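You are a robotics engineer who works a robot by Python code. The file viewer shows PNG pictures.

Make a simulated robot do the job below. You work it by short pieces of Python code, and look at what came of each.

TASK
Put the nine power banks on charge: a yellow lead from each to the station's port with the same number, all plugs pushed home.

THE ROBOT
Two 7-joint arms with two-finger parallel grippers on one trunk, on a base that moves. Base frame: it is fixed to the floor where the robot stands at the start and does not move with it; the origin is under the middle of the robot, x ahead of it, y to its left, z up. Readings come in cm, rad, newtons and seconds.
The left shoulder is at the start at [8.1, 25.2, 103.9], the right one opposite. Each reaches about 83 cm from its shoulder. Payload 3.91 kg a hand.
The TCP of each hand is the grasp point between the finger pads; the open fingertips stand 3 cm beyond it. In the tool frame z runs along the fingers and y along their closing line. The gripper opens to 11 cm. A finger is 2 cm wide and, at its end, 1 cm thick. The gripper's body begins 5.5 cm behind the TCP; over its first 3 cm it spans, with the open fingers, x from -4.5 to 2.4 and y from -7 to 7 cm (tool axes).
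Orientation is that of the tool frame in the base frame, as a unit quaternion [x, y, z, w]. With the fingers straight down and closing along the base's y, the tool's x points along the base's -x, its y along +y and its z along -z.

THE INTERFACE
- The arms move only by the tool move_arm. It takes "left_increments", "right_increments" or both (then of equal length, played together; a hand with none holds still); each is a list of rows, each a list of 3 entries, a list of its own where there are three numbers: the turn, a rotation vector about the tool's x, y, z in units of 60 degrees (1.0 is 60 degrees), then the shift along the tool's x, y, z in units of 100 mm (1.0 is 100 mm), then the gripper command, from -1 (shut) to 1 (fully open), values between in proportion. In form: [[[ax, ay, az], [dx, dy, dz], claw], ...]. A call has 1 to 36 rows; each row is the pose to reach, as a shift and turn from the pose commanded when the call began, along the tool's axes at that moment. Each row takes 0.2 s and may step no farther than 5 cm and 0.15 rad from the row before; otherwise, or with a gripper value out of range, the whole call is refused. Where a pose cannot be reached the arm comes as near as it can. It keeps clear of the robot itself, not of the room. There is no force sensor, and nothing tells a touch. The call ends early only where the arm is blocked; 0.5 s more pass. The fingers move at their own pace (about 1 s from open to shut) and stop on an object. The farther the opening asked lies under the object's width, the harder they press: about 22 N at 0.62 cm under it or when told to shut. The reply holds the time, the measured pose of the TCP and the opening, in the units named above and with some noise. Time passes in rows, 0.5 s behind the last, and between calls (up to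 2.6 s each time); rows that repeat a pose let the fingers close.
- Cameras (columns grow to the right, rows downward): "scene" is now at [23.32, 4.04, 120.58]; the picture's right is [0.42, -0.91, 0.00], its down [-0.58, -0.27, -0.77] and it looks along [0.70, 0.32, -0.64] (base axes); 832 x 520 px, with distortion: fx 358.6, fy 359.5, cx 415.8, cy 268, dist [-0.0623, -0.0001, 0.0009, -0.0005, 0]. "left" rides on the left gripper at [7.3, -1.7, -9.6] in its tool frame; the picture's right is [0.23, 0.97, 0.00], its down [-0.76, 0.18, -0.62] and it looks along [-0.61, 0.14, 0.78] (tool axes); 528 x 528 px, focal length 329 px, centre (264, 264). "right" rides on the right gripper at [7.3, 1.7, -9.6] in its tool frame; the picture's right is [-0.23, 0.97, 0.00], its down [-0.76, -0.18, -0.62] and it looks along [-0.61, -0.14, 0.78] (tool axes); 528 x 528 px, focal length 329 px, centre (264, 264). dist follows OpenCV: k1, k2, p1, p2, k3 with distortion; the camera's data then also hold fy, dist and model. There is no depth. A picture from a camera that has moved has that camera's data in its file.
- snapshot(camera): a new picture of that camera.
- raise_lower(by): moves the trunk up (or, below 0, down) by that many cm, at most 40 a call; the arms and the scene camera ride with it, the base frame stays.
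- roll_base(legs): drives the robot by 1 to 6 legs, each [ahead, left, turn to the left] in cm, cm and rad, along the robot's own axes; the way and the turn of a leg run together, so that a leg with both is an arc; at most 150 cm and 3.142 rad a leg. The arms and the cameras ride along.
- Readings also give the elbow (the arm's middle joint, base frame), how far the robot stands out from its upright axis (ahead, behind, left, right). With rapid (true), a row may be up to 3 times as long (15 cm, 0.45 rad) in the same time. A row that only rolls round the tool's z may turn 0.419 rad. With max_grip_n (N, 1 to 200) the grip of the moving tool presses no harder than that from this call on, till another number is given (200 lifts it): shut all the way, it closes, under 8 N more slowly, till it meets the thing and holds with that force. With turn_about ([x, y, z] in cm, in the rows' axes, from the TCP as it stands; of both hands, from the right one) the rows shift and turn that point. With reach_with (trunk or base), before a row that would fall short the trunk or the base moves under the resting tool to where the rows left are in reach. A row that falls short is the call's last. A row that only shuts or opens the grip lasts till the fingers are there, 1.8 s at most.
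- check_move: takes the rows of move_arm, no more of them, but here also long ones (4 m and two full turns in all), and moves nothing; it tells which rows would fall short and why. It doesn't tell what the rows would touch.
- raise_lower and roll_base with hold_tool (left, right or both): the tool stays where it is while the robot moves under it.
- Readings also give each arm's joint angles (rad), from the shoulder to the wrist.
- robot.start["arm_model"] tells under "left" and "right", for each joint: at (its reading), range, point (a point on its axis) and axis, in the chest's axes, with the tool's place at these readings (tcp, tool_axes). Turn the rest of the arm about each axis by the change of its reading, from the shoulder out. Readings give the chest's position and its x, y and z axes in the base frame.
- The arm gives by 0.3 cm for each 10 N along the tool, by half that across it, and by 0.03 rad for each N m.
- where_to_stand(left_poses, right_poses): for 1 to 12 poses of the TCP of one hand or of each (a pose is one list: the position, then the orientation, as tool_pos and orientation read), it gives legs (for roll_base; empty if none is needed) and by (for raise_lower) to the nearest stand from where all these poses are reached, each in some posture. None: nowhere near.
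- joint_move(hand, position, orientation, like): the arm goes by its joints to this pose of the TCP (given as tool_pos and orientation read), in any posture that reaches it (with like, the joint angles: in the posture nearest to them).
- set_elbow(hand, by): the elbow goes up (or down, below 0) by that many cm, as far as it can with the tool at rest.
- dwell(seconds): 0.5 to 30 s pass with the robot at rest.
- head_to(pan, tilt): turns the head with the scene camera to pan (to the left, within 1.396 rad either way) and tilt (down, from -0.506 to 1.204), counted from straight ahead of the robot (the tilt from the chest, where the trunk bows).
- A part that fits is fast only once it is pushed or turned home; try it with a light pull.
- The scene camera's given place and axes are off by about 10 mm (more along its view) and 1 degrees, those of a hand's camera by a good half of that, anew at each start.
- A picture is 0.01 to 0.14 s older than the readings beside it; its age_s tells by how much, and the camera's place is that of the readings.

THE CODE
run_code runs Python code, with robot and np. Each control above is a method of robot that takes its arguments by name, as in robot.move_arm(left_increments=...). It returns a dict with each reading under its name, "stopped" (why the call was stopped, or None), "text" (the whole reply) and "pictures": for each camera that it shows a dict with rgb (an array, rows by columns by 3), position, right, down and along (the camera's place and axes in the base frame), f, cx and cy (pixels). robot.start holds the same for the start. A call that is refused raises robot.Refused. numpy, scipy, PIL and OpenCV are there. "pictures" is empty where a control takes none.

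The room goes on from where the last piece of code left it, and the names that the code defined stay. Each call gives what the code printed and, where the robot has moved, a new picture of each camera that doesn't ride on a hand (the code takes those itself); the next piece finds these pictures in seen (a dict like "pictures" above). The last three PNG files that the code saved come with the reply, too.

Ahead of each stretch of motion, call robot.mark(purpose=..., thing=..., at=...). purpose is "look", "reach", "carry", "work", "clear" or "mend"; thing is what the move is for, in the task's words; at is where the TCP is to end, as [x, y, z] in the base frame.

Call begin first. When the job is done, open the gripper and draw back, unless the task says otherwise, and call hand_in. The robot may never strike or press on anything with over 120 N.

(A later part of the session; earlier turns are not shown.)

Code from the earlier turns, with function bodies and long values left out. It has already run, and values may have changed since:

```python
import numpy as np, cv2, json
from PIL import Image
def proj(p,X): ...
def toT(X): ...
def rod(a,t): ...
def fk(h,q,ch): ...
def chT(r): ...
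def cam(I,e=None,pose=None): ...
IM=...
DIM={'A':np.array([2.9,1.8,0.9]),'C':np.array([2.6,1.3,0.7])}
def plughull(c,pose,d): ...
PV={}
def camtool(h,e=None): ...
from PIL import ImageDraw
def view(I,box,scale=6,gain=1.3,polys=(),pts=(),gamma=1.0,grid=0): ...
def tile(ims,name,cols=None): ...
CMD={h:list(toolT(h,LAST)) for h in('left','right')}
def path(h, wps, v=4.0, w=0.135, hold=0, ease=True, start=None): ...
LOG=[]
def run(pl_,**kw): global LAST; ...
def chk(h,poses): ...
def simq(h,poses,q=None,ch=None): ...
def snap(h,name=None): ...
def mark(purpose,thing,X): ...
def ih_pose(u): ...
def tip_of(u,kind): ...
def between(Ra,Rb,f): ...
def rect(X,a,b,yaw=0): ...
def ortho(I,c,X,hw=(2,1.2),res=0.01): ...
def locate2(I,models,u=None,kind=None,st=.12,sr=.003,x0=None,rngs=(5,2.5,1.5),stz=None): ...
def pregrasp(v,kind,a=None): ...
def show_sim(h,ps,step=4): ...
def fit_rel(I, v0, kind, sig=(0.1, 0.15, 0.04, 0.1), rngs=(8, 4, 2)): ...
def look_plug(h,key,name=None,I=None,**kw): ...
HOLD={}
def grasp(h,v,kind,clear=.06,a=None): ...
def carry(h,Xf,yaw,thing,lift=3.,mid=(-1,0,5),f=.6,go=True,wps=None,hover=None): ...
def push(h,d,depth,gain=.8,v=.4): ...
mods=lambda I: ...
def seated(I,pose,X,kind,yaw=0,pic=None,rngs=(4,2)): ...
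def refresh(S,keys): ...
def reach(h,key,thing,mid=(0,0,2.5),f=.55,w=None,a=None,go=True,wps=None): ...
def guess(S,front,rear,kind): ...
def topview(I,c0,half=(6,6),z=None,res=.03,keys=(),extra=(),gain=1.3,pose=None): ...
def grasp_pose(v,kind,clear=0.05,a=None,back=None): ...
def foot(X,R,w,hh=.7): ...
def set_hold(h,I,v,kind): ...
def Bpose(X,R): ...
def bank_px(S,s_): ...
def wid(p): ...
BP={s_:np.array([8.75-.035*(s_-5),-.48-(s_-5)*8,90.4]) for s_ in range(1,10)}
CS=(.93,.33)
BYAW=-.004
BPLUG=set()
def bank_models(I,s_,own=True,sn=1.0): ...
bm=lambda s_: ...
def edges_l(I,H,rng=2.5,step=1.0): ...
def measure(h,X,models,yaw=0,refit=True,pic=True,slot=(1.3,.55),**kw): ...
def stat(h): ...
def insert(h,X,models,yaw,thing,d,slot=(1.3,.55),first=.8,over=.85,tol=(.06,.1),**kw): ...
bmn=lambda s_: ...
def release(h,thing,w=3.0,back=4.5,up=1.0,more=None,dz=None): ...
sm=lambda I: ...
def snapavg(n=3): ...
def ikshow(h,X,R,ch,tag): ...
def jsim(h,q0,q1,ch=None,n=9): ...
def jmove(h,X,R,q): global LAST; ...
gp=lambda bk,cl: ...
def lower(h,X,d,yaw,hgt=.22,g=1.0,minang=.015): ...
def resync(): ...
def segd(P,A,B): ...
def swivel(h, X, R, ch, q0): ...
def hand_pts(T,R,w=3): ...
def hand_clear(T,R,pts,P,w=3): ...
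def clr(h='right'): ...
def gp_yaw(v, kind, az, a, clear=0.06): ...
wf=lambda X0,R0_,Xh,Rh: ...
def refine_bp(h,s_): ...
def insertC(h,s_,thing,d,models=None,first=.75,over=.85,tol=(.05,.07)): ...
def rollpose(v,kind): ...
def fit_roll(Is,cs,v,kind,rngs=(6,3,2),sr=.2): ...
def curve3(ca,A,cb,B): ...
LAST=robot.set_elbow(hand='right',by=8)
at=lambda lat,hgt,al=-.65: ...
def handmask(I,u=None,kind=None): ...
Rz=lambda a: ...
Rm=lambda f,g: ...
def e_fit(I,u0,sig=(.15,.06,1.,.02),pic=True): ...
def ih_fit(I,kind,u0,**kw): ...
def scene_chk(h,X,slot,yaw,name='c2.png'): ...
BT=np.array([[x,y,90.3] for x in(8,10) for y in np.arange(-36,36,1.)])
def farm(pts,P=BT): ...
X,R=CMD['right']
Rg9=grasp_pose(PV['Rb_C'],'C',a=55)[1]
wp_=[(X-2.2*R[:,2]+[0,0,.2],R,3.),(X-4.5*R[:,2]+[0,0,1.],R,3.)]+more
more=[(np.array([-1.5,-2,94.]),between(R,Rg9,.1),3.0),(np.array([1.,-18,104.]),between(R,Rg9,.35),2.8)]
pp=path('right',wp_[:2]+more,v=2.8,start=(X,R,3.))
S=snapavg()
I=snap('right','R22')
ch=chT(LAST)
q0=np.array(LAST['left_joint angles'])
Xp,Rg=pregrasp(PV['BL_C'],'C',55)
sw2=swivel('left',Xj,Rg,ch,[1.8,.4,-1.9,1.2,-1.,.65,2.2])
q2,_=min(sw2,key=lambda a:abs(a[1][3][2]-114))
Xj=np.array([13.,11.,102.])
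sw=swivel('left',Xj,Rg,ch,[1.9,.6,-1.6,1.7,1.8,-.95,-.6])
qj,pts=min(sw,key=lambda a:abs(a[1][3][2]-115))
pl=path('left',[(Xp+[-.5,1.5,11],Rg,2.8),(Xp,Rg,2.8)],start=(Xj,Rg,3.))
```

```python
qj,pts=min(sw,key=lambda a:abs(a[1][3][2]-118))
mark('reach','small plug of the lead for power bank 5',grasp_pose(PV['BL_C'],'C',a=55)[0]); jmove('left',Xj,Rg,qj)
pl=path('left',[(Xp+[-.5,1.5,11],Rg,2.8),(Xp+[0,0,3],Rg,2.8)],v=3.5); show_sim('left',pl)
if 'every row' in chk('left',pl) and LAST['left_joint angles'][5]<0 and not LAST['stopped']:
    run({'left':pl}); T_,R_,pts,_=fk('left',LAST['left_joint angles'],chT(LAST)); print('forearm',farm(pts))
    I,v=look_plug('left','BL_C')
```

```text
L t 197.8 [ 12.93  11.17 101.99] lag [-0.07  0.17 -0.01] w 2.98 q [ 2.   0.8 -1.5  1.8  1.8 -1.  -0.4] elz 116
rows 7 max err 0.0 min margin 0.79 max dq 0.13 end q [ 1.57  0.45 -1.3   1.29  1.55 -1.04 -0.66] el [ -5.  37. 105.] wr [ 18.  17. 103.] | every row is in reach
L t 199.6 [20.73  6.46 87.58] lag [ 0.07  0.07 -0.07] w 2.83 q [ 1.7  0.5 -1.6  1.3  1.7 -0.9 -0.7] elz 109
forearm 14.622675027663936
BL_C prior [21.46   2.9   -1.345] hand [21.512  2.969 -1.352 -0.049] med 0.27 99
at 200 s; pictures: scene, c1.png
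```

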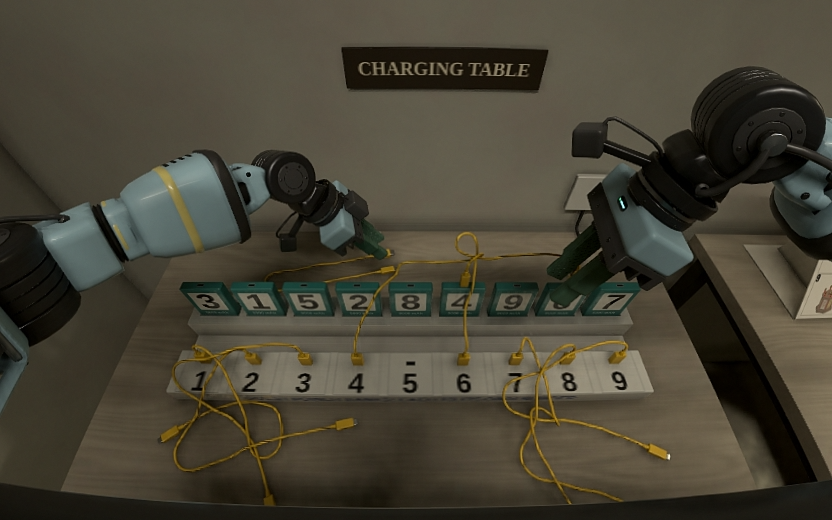

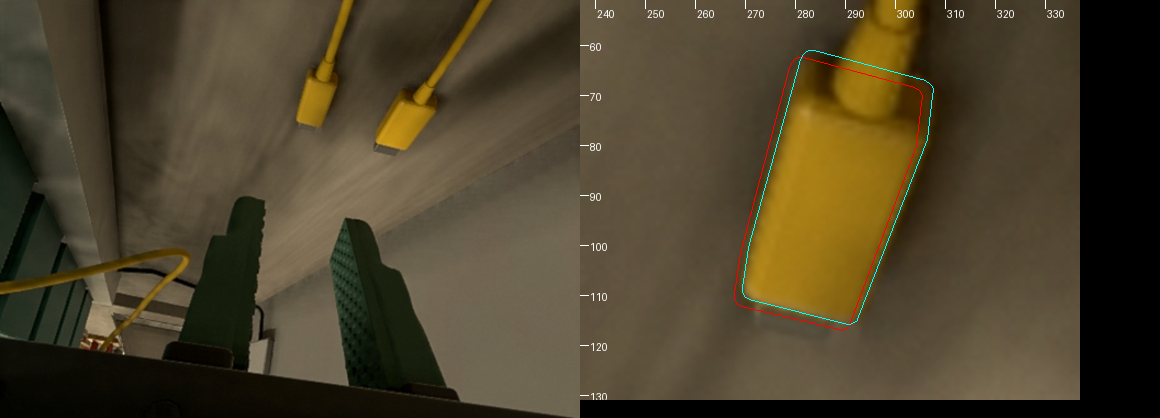

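```python
v[3]=np.clip(v[3],-.03,.03); I=grasp('left',v,'C',a=55); T_,R_,pts,_=fk('left',LAST['left_joint angles'],chT(LAST)); print('forearm',farm(pts))
u=HOLD['left']['u']; Hh=plughull(camtool('left'),ih_pose(u),DIM['C']); m=Hh.mean(0)
tile([view(I,(0,0,528,380),1.2,1.3),view(I,(m[0]-40,m[1]-35,m[0]+40,m[1]+40),6,1.5,gamma=.8,polys=[(Hh,'cyan')])],'c1.png')
def wC5(X0,R0_,Xh,Rh): return [(X0+[0,0,5],R0_,None),(X0+[-1,1.5,15],between(R0_,Rh,.12),None),(np.array([14.,13,101.5]),between(R0_,Rh,.55),None),(Xh+[.3,0,2.5],between(R0_,Rh,.96),None)]
ps=carry('left',BP[3],BYAW,'',wps=wC5,go=False)
for (q,e,pts),p in list(zip(simq('left',ps),ps))[::2]: hp=hand_pts(p[0],p[1]); print(p[0].round(1),q.round(1),pts[3].round(0),round(farm(pts),1),hand_clear(p[0],p[1],pts,BT,w=1.2).min().round(1),hp[:,0].max().round(1),(p[0]+p[1]@tip_of(u,'C')).round(1))
```

```text
L t 201.6 [20.81  5.83 81.09] lag [-0.04  0.08 -0.08] w 1.19 q [ 1.6  0.4 -1.6  1.2  1.7 -0.8 -0.8] elz 105
in hand [ 3.166 -2.422 54.975  0.   ] lateral 0.07
forearm 9.042978240850156
rows 22 max err 0.0 min margin 0.1 max dq 0.14 end q [ 1.75  0.78 -1.75  2.4   0.25 -1.58 -1.44] el [ -9.  46. 110.] wr [ -9.  16. 106.] | every row is in reach
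[20.8  5.8 82.6] [ 1.6  0.4 -1.5  1.2  1.7 -0.9 -0.8] [ -5.  36. 105.] 9.9 3.7 26.1 [21.6  2.2 79.9]
[20.8  5.9 89.1] [ 1.7  0.5 -1.4  1.3  1.6 -1.  -0.7] [ -4.  37. 107.] 15.5 4.6 25.9 [21.5  2.5 86.3]
[20.   7.1 95.8] [ 1.8  0.5 -1.4  1.4  1.5 -1.2 -0.7] [ -4.  38. 111.] 21.4 8.6 24.7 [20.6  3.9 92.6]
[18.9  8.5 98.3] [ 1.8  0.5 -1.4  1.5  1.5 -1.3 -0.7] [ -4.  39. 113.] 24.3 8.8 23.6 [19.4  5.8 94.8]
[ 17.4  10.2 100. ] [ 1.9  0.6 -1.5  1.7  1.4 -1.3 -0.8] [ -5.  40. 115.] 26.6 8.7 22.1 [18.   7.9 96.2]
[ 15.6  11.8 101.1] [ 2.   0.6 -1.5  1.8  1.3 -1.3 -0.9] [ -5.  42. 117.] 28.1 8.5 20.7 [16.4 10.  97.1]
[ 13.9  13.1 101.5] [ 2.   0.7 -1.6  2.   1.2 -1.4 -1. ] [ -6.  43. 118.] 28.2 8.2 18.6 [15.  11.7 97.3]
[ 11.8  14.  101.2] [ 2.1  0.7 -1.6  2.1  1.  -1.4 -1. ] [ -7.  44. 119.] 27.5 7.5 15.7 [13.2 13.1 97. ]
[  9.5  14.9 100.4] [ 2.   0.7 -1.7  2.3  0.8 -1.5 -1.1] [ -7.  45. 118.] 26.8 6.7 13.0 [11.3 14.4 96.3]
[ 7.6 15.4 99. ] [ 2.   0.8 -1.8  2.4  0.6 -1.5 -1.2] [ -8.  46. 116.] 25.9 5.7 10.8 [ 9.8 15.2 95.1]
[ 6.6 15.5 96.3] [ 1.8  0.8 -1.8  2.4  0.3 -1.6 -1.4] [ -9.  46. 112.] 24.0 3.4 9.6 [ 9.2 15.5 92.7]
at 202 s; pictures: scene, c1.png
```

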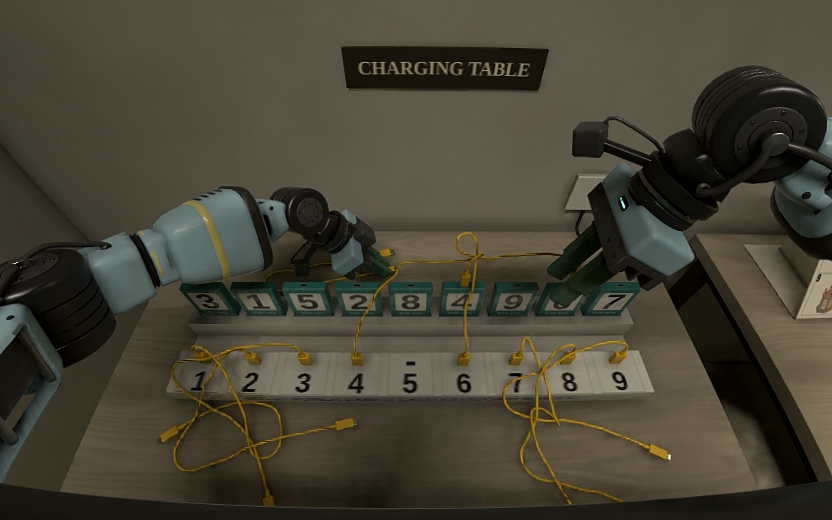

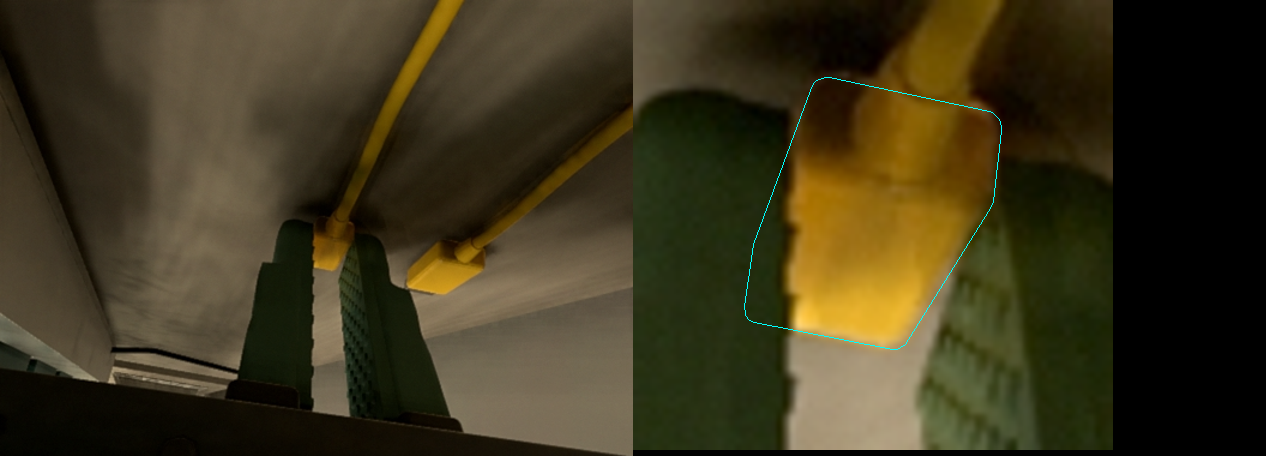

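```python
def wC5(X0,R0_,Xh,Rh): return [(X0+[0,0,4],R0_,None),(X0+[-1,3,13],between(R0_,Rh,.12),None),(np.array([13.,13,99.]),between(R0_,Rh,.55),None),(Xh+[.4,0,1.5],between(R0_,Rh,.95),None)]
ps=carry('left',BP[3],BYAW,'',wps=wC5,go=False)
cl=[hand_clear(p[0],p[1],o[2],BT,w=1.2).min() for o,p in zip(simq('left',ps),ps)]; print(np.round(cl,1))
if min(cl)>2.8 and 'every row' in chk('left',ps):
    carry('left',BP[3],BYAW,'small plug of the lead for power bank 5',wps=wC5)
    d=measure('left',BP[3],bm(3),BYAW,slot=CS,st=.2,rngs=(7,2.5,1.5))
```

```text
rows 22 max err 0.0 min margin 0.11 max dq 0.12 end q [ 1.74  0.78 -1.74  2.4   0.25 -1.58 -1.45] el [ -9.  46. 110.] wr [ -9.  16. 106.] | every row is in reach
[3.6 4.  4.5 6.1 7.8 7.9 7.5 7.1 6.6 6.3 6.  5.7 5.4 5.2 4.9 4.8 4.6 4.4 4.2 3.8 3.  2.5]
at 202 s; pictures: scene
```

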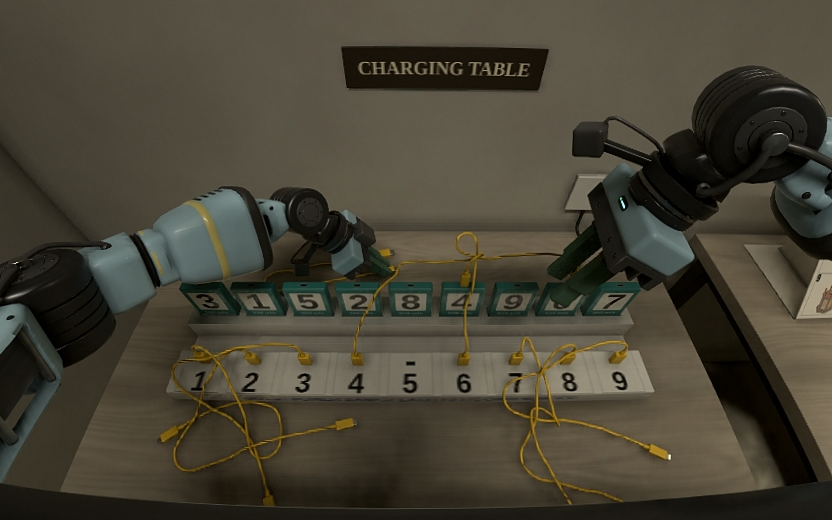

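```python
carry('left',BP[3],BYAW,'small plug of the lead for power bank 5',wps=wC5)
d=measure('left',BP[3],bm(3),BYAW,slot=CS,st=.2,rngs=(7,2.5,1.5))
```

```text
rows 22 max err 0.0 min margin 0.11 max dq 0.12 end q [ 1.74  0.78 -1.74  2.4   0.25 -1.58 -1.45] el [ -9.  46. 110.] wr [ -9.  16. 106.] | every row is in reach
L t 206.3 [ 6.43 15.46 95.31] lag [-0.09 -0.07 -0.03] w 1.18 q [ 2.2  0.6 -2.2  2.4  0.3 -1.5 -1.1] elz 120
  TIP-PORT [-0.081 -0.045  1.638] axis [-0.018 -0.   ] yaw 0.004 | du [ 0.06 -0.01  1.13 -0.01] e0.29 n73 | corr [-0.1   0.01  0.23] 0.18 [48, 6, 48]
at 206 s; pictures: scene, c1.png
```

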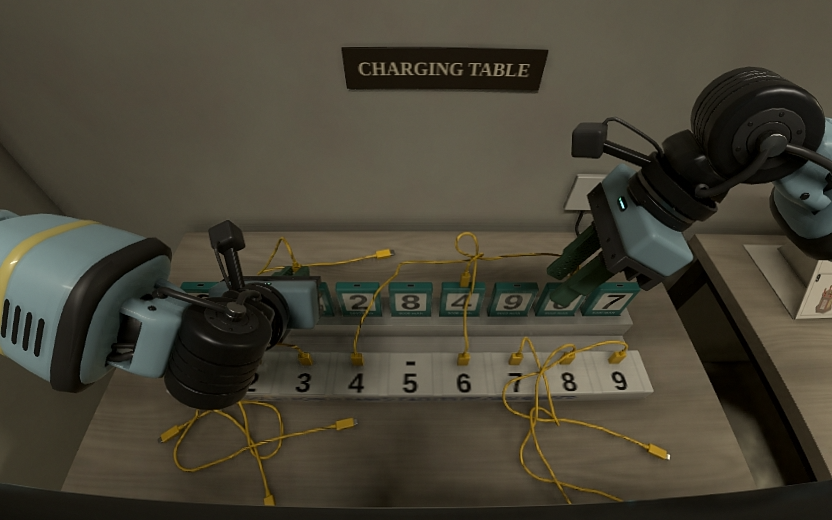

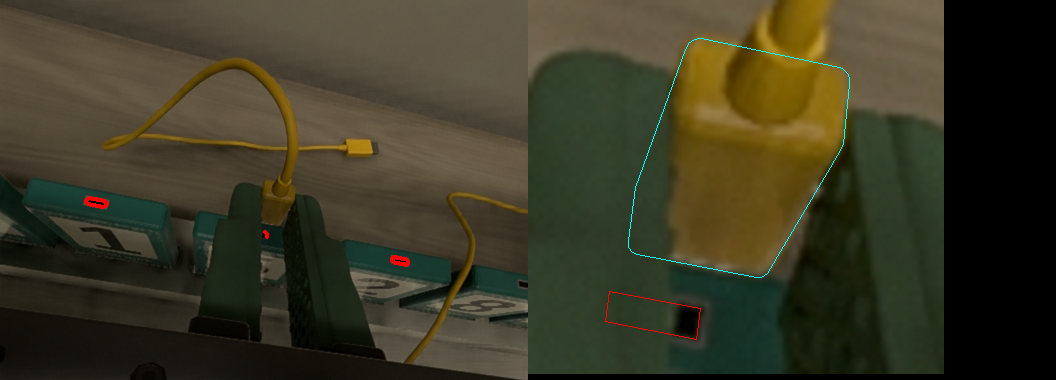

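```python
IM['L23']=HOLD['left']['Il']; BPold={k:v.copy() for k,v in BP.items()}
d=refine_bp('left',3); print(d,BP[3])
I=HOLD['left']['Il']; c=cam(I,pose=HOLD['left']['pose']); ims=[]
for s_ in(2,3,4,5):
    p=proj(c,BP[s_]); ims.append(view(I,(p[0]-16,p[1]-12,p[0]+16,p[1]+12),14,1.8,gamma=.8,polys=[(proj(c,rect(BP[s_],*CS,BYAW)),'red')]))
tile(ims,'c1.png')
```

```text
own socket 6 [-0.007  0.003] 0.03
[-0.085 -0.042  1.641] [ 9.1  15.52 90.25]
at 206 s; pictures: c1.png
```

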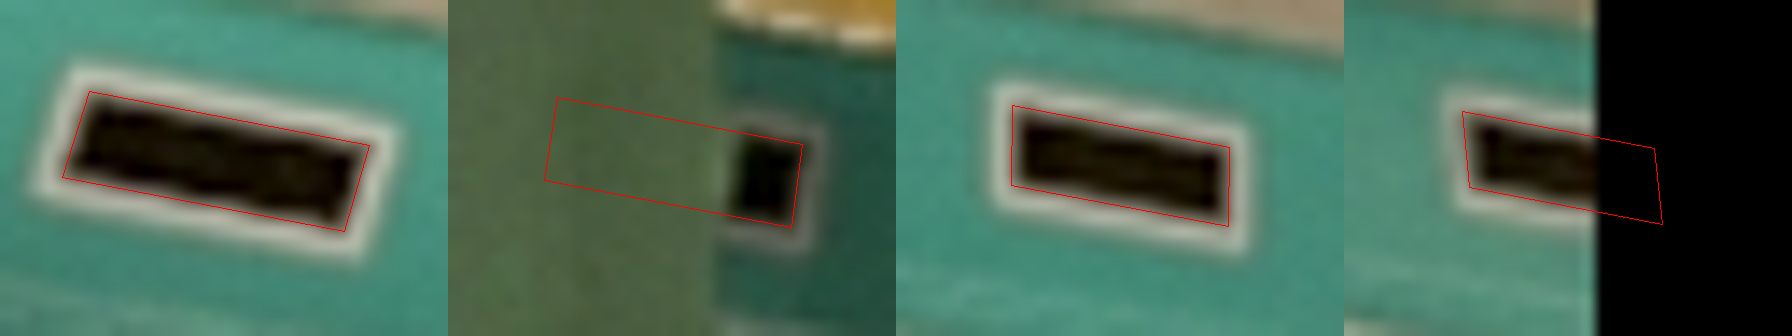

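```python
ok=insertC('left',3,'small plug of the lead for power bank 5, into power bank 5',d); print(ok)
```

```text
L t 207.4 [ 6.7  15.58 94.03] lag [0.12 0.02 0.11] w 1.18 q [ 2.1  0.6 -2.2  2.4  0.3 -1.5 -1.1] elz 120
  TIP-PORT [0.016 0.057 0.27 ] axis [-0.021 -0.002] yaw 0.005 | du [ 0.06 -0.    1.18 -0.  ] e0.35 n76 | corr [-0.26 -0.    0.15] 0.16 [48, 48]
L t 208.2 [ 6.59 15.47 93.94] lag [ 0.04 -0.03  0.01] w 1.18 q [ 2.1  0.6 -2.2  2.4  0.3 -1.5 -1.1] elz 119
  TIP-PORT [-0.036 -0.025  0.174] axis [-0.02 -0.  ] yaw -0.002 | du [ 0.06 -0.    1.12 -0.  ] e0.34 n77 | corr [-0.21  0.03  0.14] 0.16 [48, 48]
L t 209.4 [ 6.61 15.58 93.21] lag [0.05 0.07 0.21] w 1.18 q [ 2.1  0.6 -2.2  2.4  0.3 -1.5 -1.1] elz 118
  TIP-PORT [-0.046  0.002 -0.439] axis [-0.011  0.   ] yaw -0.001 | du [ 0.07 -0.02  0.98 -0.  ] e0.30 n78 | corr [-0.27 -0.05  0.24] 0.13 [48, 48]
L t 210.2 [ 6.58 15.41 93.13] lag [ 0.02 -0.1   0.85] w 1.18 q [ 2.1  0.6 -2.2  2.4  0.2 -1.5 -1.1] elz 118
  TIP-PORT [-0.003 -0.025 -0.555] axis [ 0.008 -0.001] yaw 0.0 | du [ 0.08 -0.03  0.85 -0.  ] e0.24 n77 | corr [-0.27  0.09  0.14] 0.12 [48, 48]
lag 0.99
L t 211.4 [ 6.57 15.58 93.41] lag [0.01 0.07 0.1 ] w 1.18 q [ 2.1  0.6 -2.2  2.4  0.3 -1.5 -1.1] elz 119
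  TIP-PORT [-0.039 -0.027 -0.375] axis [-0.022 -0.001] yaw -0.003 | du [ 0.08 -0.03  0.82 -0.  ] e0.24 n77 | corr [-0.19 -0.07  0.13] 0.14 [48, 48]
CAME BACK -0.555 -0.375
False
at 211 s; pictures: scene, c2.png, c1.png
```

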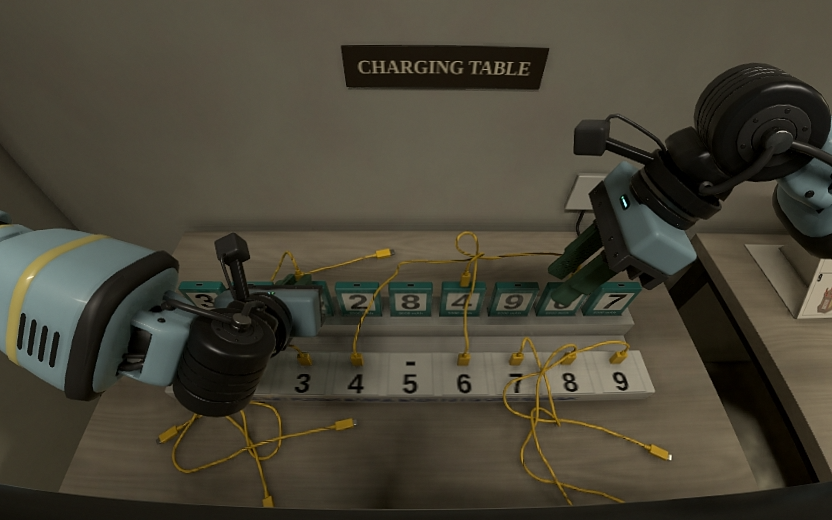

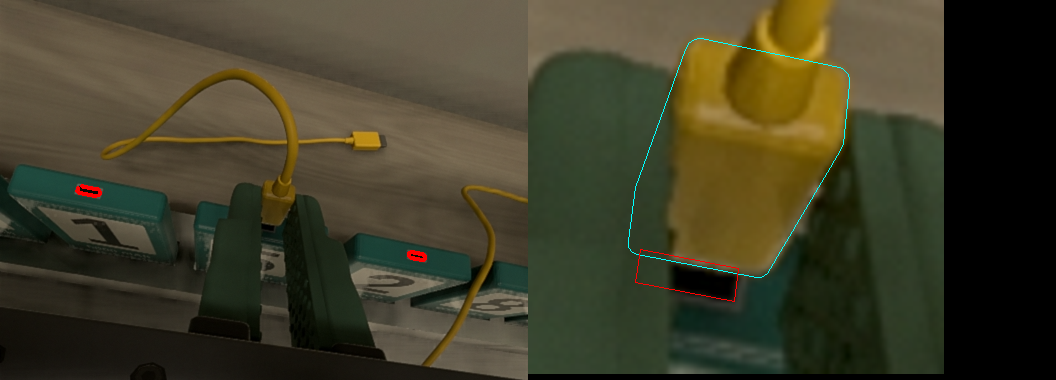

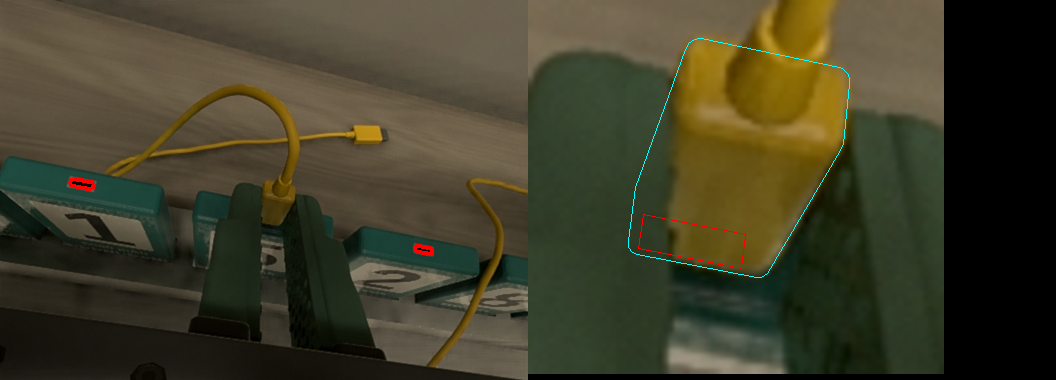

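```python
H=HOLD['left']; I2=H['Il']; IM['L24']=I2; p2_=H['pose']; I1=IM['L23']; p1_=locate2(I1,bmn(3)(I1),H['u'],'C',st=.3,rngs=(7,2.5,1.5))[0]
ims=[]
for I_,p_ in((I1,p1_),(I2,p2_)):
    o=ortho(I_,cam(I_,pose=p_),BP[3],(9,2.5),.01); im=Image.fromarray(np.clip(255*(o/255.)**.8*1.7,0,255).astype(np.uint8)); d_=ImageDraw.Draw(im)
    for x_ in(-1,-.8,.8,1): d_.line([(0,250-x_*100),(1800,250-x_*100)],fill='red')
    ims.append(im)
tile(ims,'c1.png',cols=1)
for r,_ in LOG[-6:]: print(r['time_s'],r['chest position'],toT(r['left_tool_pos']).round(2),r['robot x, y, heading'])
```

```text
206.3 [40.0, 9.11, 117.67] [ 6.43 15.47 95.31] [37.35, 6.6, 0.681]
207.4 [40.0, 9.11, 117.67] [ 6.75 15.59 94.05] [37.34, 6.6, 0.681]
208.2 [40.0, 9.1, 117.67] [ 6.62 15.46 93.96] [37.35, 6.6, 0.681]
209.4 [40.07, 9.28, 117.46] [ 6.62 15.56 93.19] [37.34, 6.6, 0.681]
210.2 [40.04, 9.02, 117.42] [ 6.6  15.41 93.14] [37.34, 6.6, 0.681]
211.4 [40.09, 9.2, 117.41] [ 6.6  15.59 93.43] [37.35, 6.6, 0.681]
at 211 s; pictures: c1.png
```

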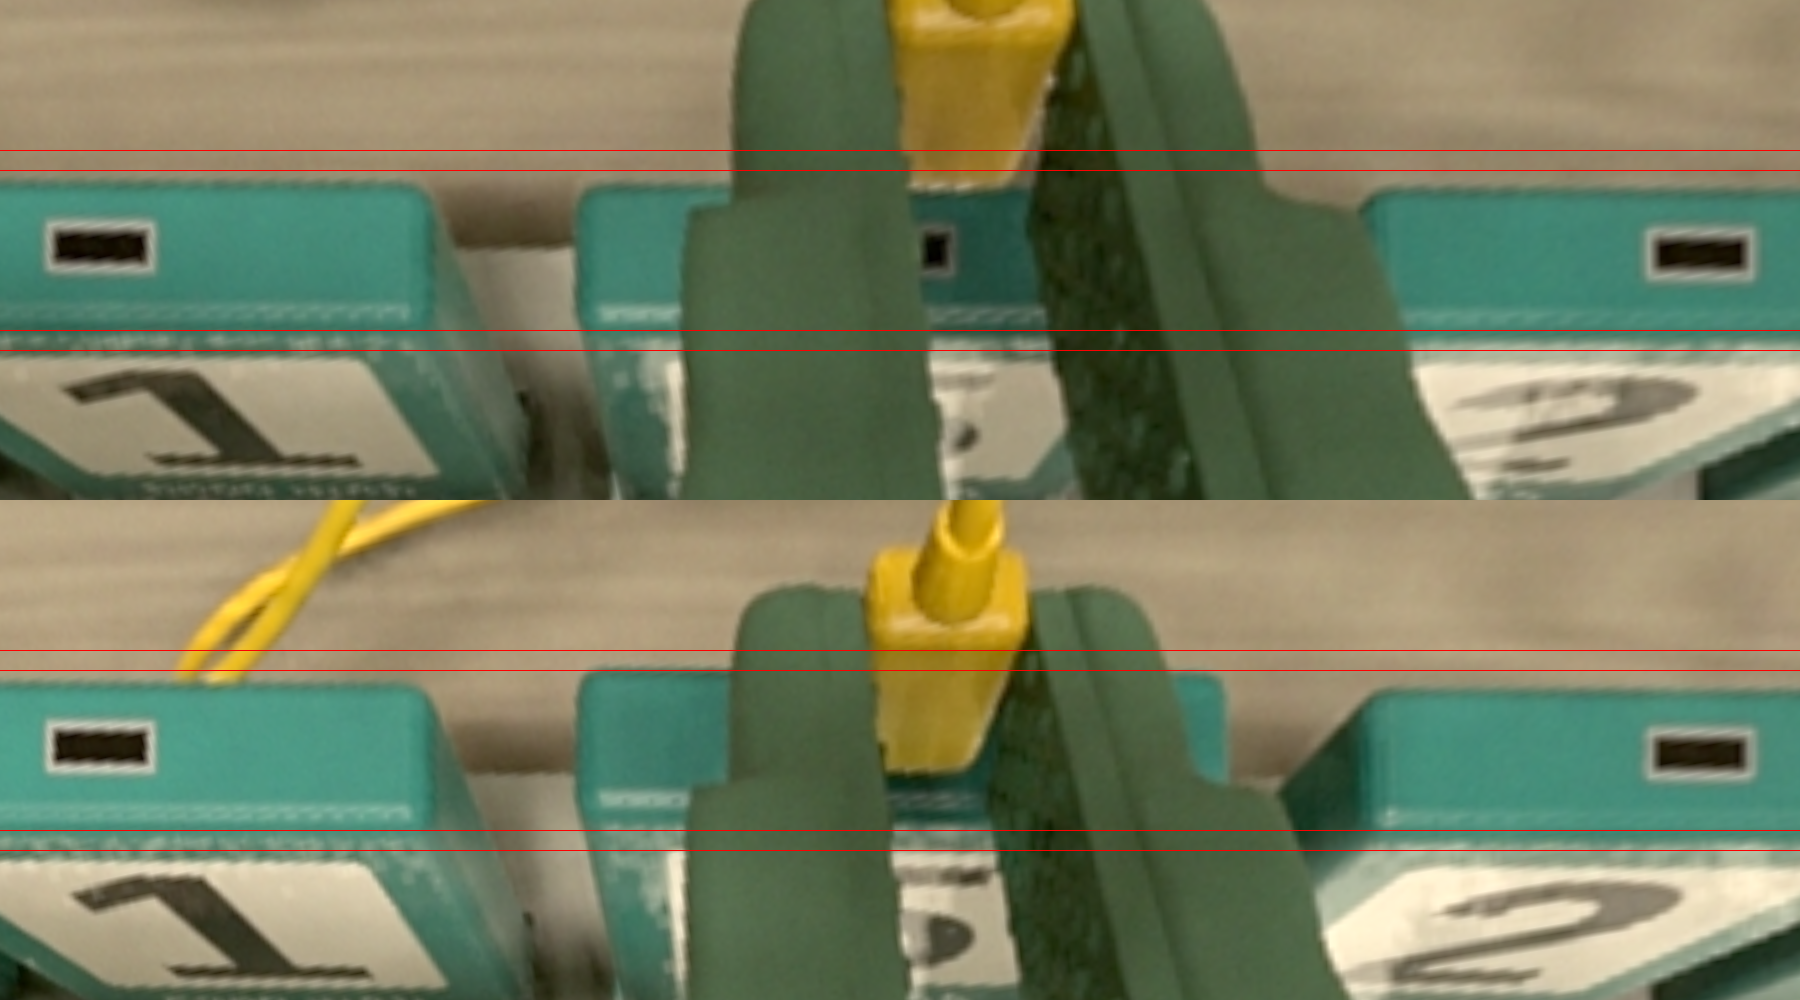

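```python
X,R=CMD['left']; RgA=grasp_pose(PV['BL_A'],'A',a=55)[1]; X1=X+[0,0,-.28]
wp_=[(X1-2.2*R[:,2]+[0,0,.2],R,2.8),(X1-4.5*R[:,2]+[0,0,1.2],R,2.8),(np.array([6.,9,103.]),between(R,RgA,.25),3.2)]
pp=[(X1,R,0.),(X1,R,2.8)]+path('left',wp_,v=2.8,start=(X1,R,2.8)); show_sim('left',pp)
if 'every row' in chk('left',pp):
    mark('clear','small plug of the lead for power bank 5',wp_[-1][0]); run({'left':pp}); BPLUG.add(3)
    S=snapavg(); IM['S25']=S; I=snap('left','L25'); tile([view(S,(180,190,500,400),4,1.4,grid=20)],'c1.png'); tile([view(I,(0,0,528,380),2,1.2,grid=50)],'c2.png')
```

```text
rows 10 max err 0.0192 min margin 0.0 max dq 0.46 end q [ 2.22  0.53 -1.76  2.27  1.01 -1.53 -0.86] el [ -5.  39. 123.] wr [ -6.   9. 118.] | left hand would fall short: row 5 (row 5: joint 4 at its end (1 is at the shoulder); short by 0.9 cm and 0.017 rad; another posture of the arm reaches the last pose; with reach_with the robot looks for a place from which the rows are in reach)
at 211 s; pictures: scene
```

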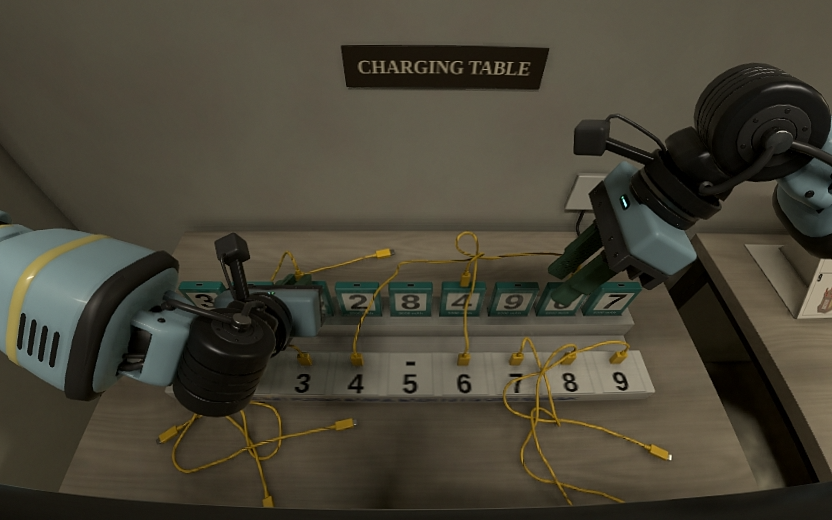

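```python
EY=np.array([0,1.,0]); Rp=lambda a:rod(EY,np.radians(a))@R
wp_=[(X1+[-1.1,0,1.3],Rp(7),2.8),(X1+[-2.2,-.3,3.6],Rp(17),2.8),(np.array([6.,9,103.]),between(Rp(17),RgA,.25),3.2)]
pp=[(X1,R,0.),(X1,R,2.8)]+path('left',wp_,v=2.8,start=(X1,R,2.8)); show_sim('left',pp)
for p in pp: print(p[0].round(1),(p[0]+p[1]@np.array([[1,1.4,3],[-1,1.4,3],[1,-1.4,3]]).T.round(1).T[0]).round(1),(p[0]+p[1]@np.array([-1,0,3])).round(1))
if 'every row' in chk('left',pp):
    mark('clear','small plug of the lead for power bank 5',wp_[-1][0]); run({'left':pp}); BPLUG.add(3)
    S=snapavg(); IM['S25']=S; I=snap('left','L25'); tile([view(S,(180,190,500,400),4,1.4,grid=20)],'c1.png'); tile([view(I,(0,0,528,380),2,1.2,grid=50)],'c2.png')
```

```text
rows 10 max err 0.0 min margin 0.1 max dq 0.25 end q [ 2.18  0.58 -1.66  2.16  1.26 -1.46 -1.06] el [ -5.  40. 122.] wr [ -2.  10. 120.] | every row is in reach
[ 6.6 15.5 93. ] [ 9.6 14.1 92.1] [ 8.4 15.5 90.5]
[ 6.6 15.5 93. ] [ 9.6 14.1 92.1] [ 8.4 15.5 90.5]
[ 6.1 15.5 93.5] [ 9.  14.1 92.5] [ 7.8 15.5 90.9]
[ 5.1 15.5 94.9] [ 7.9 14.1 93.5] [ 6.5 15.5 92.1]
[ 4.4 15.2 96.8] [ 7.  13.8 95.1] [ 5.4 15.1 93.8]
[ 4.4 14.4 98.5] [ 7.1 13.1 96.7] [ 5.3 14.2 95.5]
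[  4.6  13.  100.1] [ 7.3 11.9 98.3] [ 5.3 12.7 97.1]
[  5.1  11.2 101.7] [ 7.8 10.1 99.7] [ 5.7 10.7 98.6]
[  5.7   9.6 102.7] [  8.4   8.7 100.7] [ 6.2  9.  99.6]
[  6.   9. 103.] [  8.7   8.1 101. ] [ 6.5  8.4 99.9]
L t 213.9 [  6.09   8.98 103.09] lag [ 0.09 -0.02  0.09] w 3.19 q [ 2.3  0.6 -1.8  2.2  1.3 -1.3 -1. ] elz 126
at 214 s; pictures: scene, c1.png, c2.png
```

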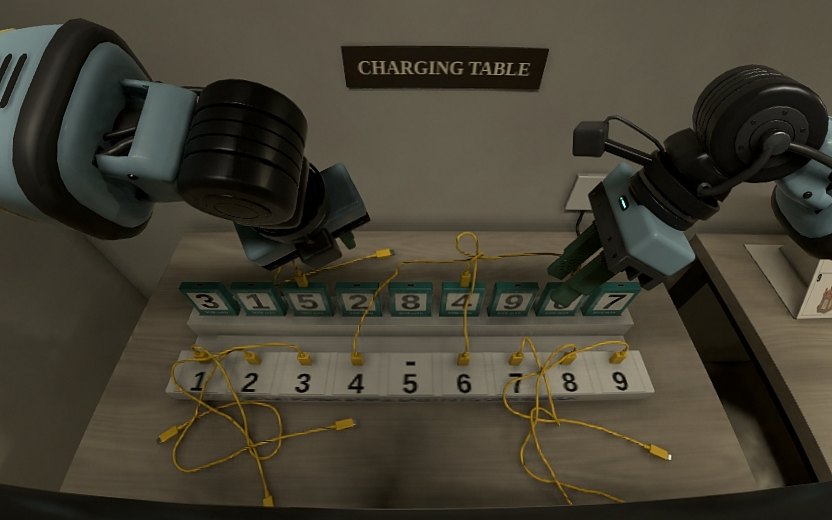

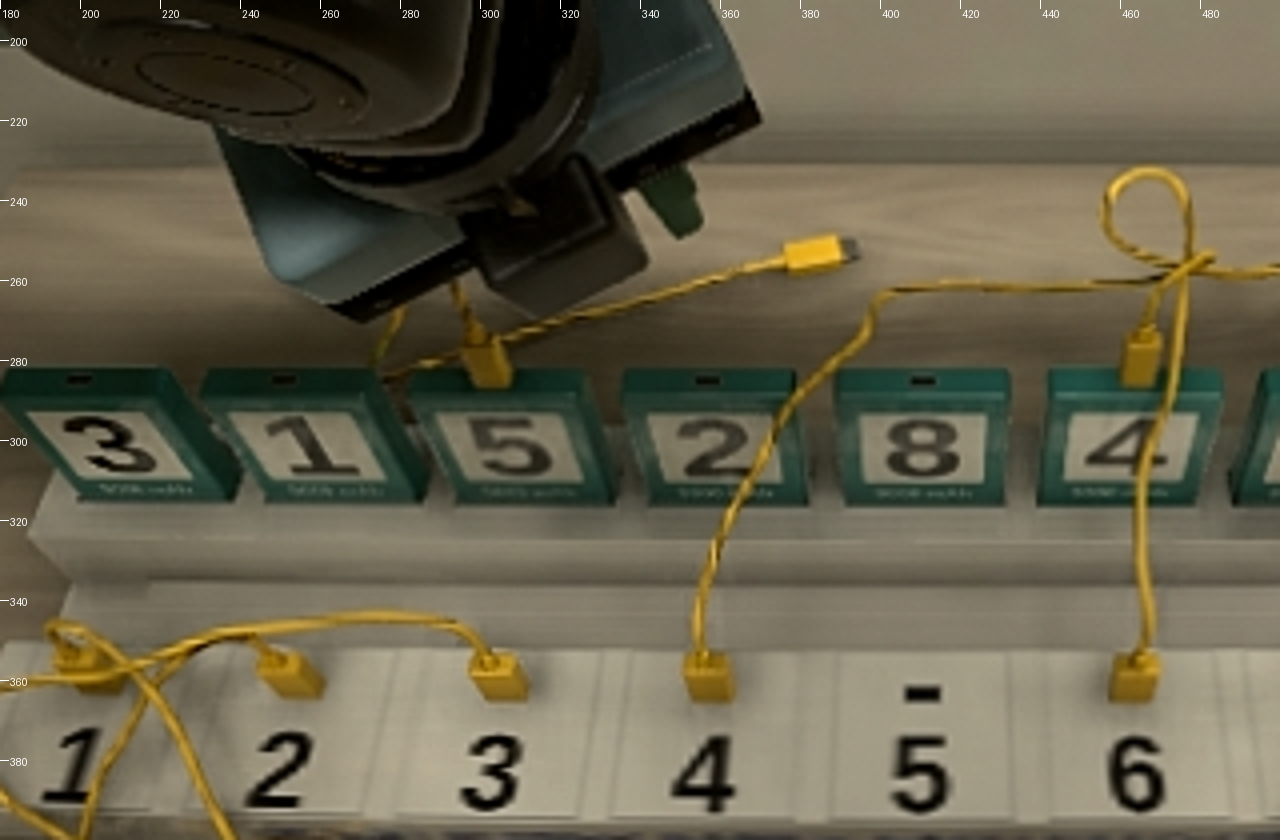

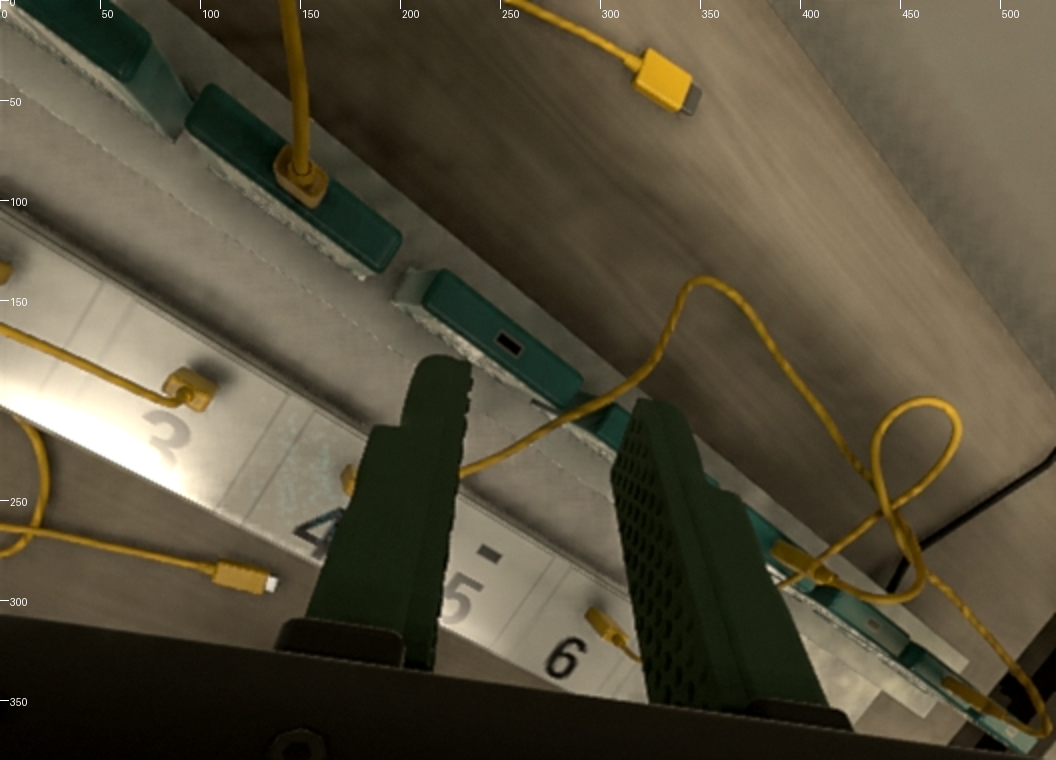

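```python
S=IM['S25']; refresh(S,['BL_A']); I=IM['L25']; v,E,e=fit_rel(I,PV['BL_A'],'A',sig=(.3,.3,.1,.05)); print(v,e)
c24=cam(IM['L24'],pose=p2_); B=[(285,180),(293,140),(280,105),(245,90),(210,100),(170,130),(130,160),(110,175)]
P1=curve3(cam(S),[(298,272),(293,260)],c24,B[:4]); P2=curve3(cam(S),[(281,267),(277,274),(274,281)],c24,B[3:]); P3=curve3(cam(I),[(150,70),(148,35),(145,0)],c24,B[:5]); print(P1,P2,P3,sep='\n')
P4_=curve3(cam(I),[(290,212),(320,187),(335,160),(352,139),(375,155),(400,190)],cam(S),[(357,340),(365,315),(378,291),(396,273),(400,264),(430,261),(460,260)]); print(P4_)
```

```text
BL_A [25.633  3.864 -1.316] -> [25.68   3.806 -1.277] 0.39 25
[25.598  3.67  -1.326 -0.003] 0.1425541307265119
[[ 9.244 15.466 93.508]
 [ 9.692 15.769 95.508]]
[[14.882 20.969 87.456]
 [15.207 22.406 85.14 ]
 [16.041 24.111 81.961]]
[[ 9.569 15.62  94.888]
 [10.552 16.275 95.691]
 [11.89  17.201 94.481]]
[[ 8.424  3.743 90.751]
 [11.446  2.241 89.481]
 [14.258  1.623 87.683]
 [17.313  0.26  85.313]
 [17.776 -2.732 85.214]
 [16.373 -5.988 87.18 ]]
at 214 s; pictures: none, as the robot has not moved
```

```python
PV['BL_A']=v[:3].copy()
def dens(P,n=6): P=np.array(P,float); t=np.linspace(0,len(P)-1,n*len(P)); return np.c_[[np.interp(t,range(len(P)),P[:,i]) for i in range(3)]].T
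CB5=dens([(9.1,15.5,90.3),(9.2,15.5,93.5),(9.7,15.8,95.5),(10.5,16.3,95.9),(11.9,17.2,94.5),(14.9,21,87.5),(16,24,82)]); CB4=dens(np.vstack([[(.7,7.5,84),(1,7.3,87),(4,5.5,90)],P4_]))
Xp,Rg=pregrasp(PV['BL_A'],'A',55); X0,R0_=CMD['left']
pl=path('left',[(np.array([16.,7,102.]),between(R0_,Rg,.5),3.2),(Xp+[-.7,0,12],between(R0_,Rg,.95),3.2),(Xp+[0,0,1.5],Rg,3.2)],v=3.6); show_sim('left',pl)
def clr_path(h,pl,sets,w=3,step=1):
    for (q,e,pts),p in list(zip(simq(h,pl),pl))[::-1][::step][::-1]: hp=hand_pts(p[0],p[1]); print(p[0].round(1),q.round(1),'elz',round(pts[3][2]),[round(hand_clear(p[0],p[1],pts,P,w=w).min(),1) for P in sets],'maxx',hp[:,0].max().round(1),'minz',hp[:,2].min().round(1))
Xg=grasp_pose(PV['BL_A'],'A',a=55)[0]; clr_path('left',pl+[(Xg,Rg,3.2)],[BT,CB5,CB4])
```

```text
rows 16 max err 0.0 min margin 0.39 max dq 0.1 end q [ 1.56  0.35 -1.22  1.03  1.56 -1.08 -0.82] el [ -4.  34. 104.] wr [ 22.  18. 102.] | every row is in reach
[  6.7   8.8 103. ] [ 2.2  0.6 -1.7  2.1  1.3 -1.4 -1. ] elz 123 [np.float64(9.2), np.float64(6.4), np.float64(10.1)] maxx 12.8 minz 99.3
[  8.3   8.3 102.9] [ 2.2  0.6 -1.7  2.   1.3 -1.4 -1. ] elz 122 [np.float64(8.8), np.float64(6.3), np.float64(9.9)] maxx 14.7 minz 99.2
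[ 10.    7.9 102.8] [ 2.1  0.5 -1.6  2.   1.4 -1.4 -1. ] elz 121 [np.float64(8.7), np.float64(6.6), np.float64(9.7)] maxx 16.7 minz 99.1
[ 11.6   7.5 102.7] [ 2.1  0.5 -1.6  1.9  1.4 -1.4 -1. ] elz 120 [np.float64(8.5), np.float64(7.1), np.float64(9.4)] maxx 18.4 minz 98.9
[ 13.3   7.2 102.5] [ 2.1  0.5 -1.6  1.8  1.5 -1.3 -0.9] elz 119 [np.float64(8.5), np.float64(7.8), np.float64(9.2)] maxx 19.9 minz 98.8
[ 14.8   7.  102.2] [ 2.   0.5 -1.5  1.7  1.5 -1.3 -0.9] elz 118 [np.float64(8.6), np.float64(8.6), np.float64(9.3)] maxx 21.2 minz 98.5
[ 16.4   7.  101.9] [ 2.   0.5 -1.5  1.6  1.5 -1.3 -0.9] elz 117 [np.float64(9.0), np.float64(9.4), np.float64(9.7)] maxx 22.3 minz 98.2
[ 18.2   7.  101.4] [ 2.   0.5 -1.5  1.5  1.6 -1.3 -0.8] elz 116 [np.float64(9.6), np.float64(9.7), np.float64(10.2)] maxx 23.4 minz 97.7
[ 20.    7.1 100.7] [ 1.9  0.5 -1.4  1.4  1.6 -1.3 -0.8] elz 115 [np.float64(10.2), np.float64(9.5), np.float64(10.6)] maxx 25.1 minz 97.0
[21.7  7.2 99.7] [ 1.9  0.4 -1.4  1.3  1.6 -1.2 -0.8] elz 114 [np.float64(10.9), np.float64(9.5), np.float64(10.8)] maxx 26.7 minz 96.1
[23.1  7.2 98.4] [ 1.8  0.4 -1.3  1.3  1.6 -1.2 -0.8] elz 112 [np.float64(11.5), np.float64(9.5), np.float64(10.7)] maxx 27.9 minz 95.0
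[24.   7.3 96.6] [ 1.8  0.4 -1.3  1.2  1.6 -1.2 -0.7] elz 111 [np.float64(11.5), np.float64(7.8), np.float64(10.1)] maxx 29.1 minz 93.4
[24.4  7.3 93.1] [ 1.7  0.4 -1.3  1.1  1.6 -1.1 -0.7] elz 108 [np.float64(9.3), np.float64(5.9), np.float64(8.4)] maxx 29.5 minz 90.0
[24.6  7.3 89.6] [ 1.6  0.4 -1.3  1.1  1.6 -1.1 -0.8] elz 106 [np.float64(8.3), np.float64(4.5), np.float64(6.8)] maxx 29.8 minz 86.6
[24.7  7.3 87.1] [ 1.6  0.4 -1.2  1.1  1.6 -1.1 -0.8] elz 105 [np.float64(7.1), np.float64(3.7), np.float64(6.4)] maxx 29.8 minz 84.1
[24.7  7.3 86.1] [ 1.6  0.3 -1.2  1.   1.6 -1.1 -0.8] elz 104 [np.float64(6.3), np.float64(3.3), np.float64(6.5)] maxx 29.8 minz 83.1
[24.9  6.6 81.2] [ 1.5  0.3 -1.2  0.9  1.5 -1.  -0.9] elz 102 [np.float64(2.4), np.float64(-0.2), np.float64(6.4)] maxx 30.0 minz 78.1
at 214 s; pictures: scene
```

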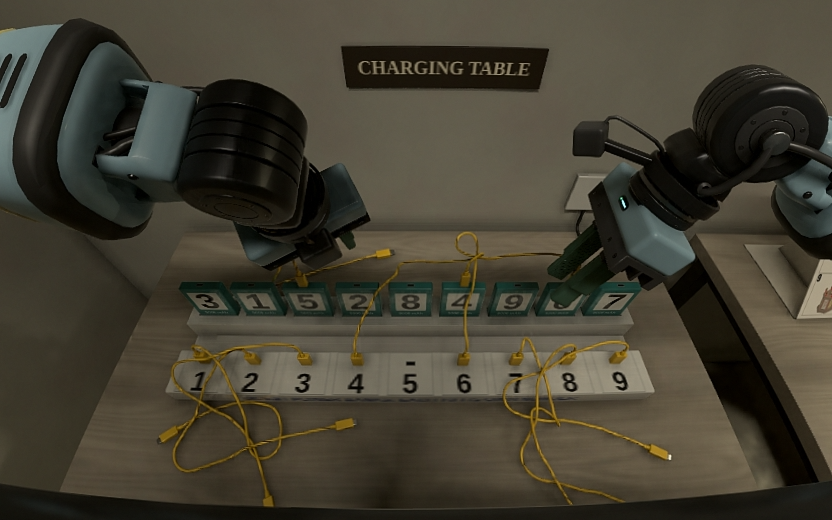

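```python
mark('reach','large plug of the lead for power bank 5',Xg); run({'left':pl})
T_,R_,pts,_=fk('left',LAST['left_joint angles'],chT(LAST)); print('forearm',farm(pts),hand_clear(T_,R_,pts,CB5).min())
I,v=look_plug('left','BL_A')
```

```text
L t 217.5 [24.58  7.16 86.09] lag [-0.11 -0.12 -0.05] w 3.19 q [ 1.7  0.4 -1.6  1.   1.8 -0.9 -0.9] elz 108
forearm 13.971853492293578 3.3183376782160585
BL_A prior [25.598  3.67  -1.326] hand [25.468  3.752 -1.349  0.033] med 0.33 137
at 218 s; pictures: scene, c1.png
```

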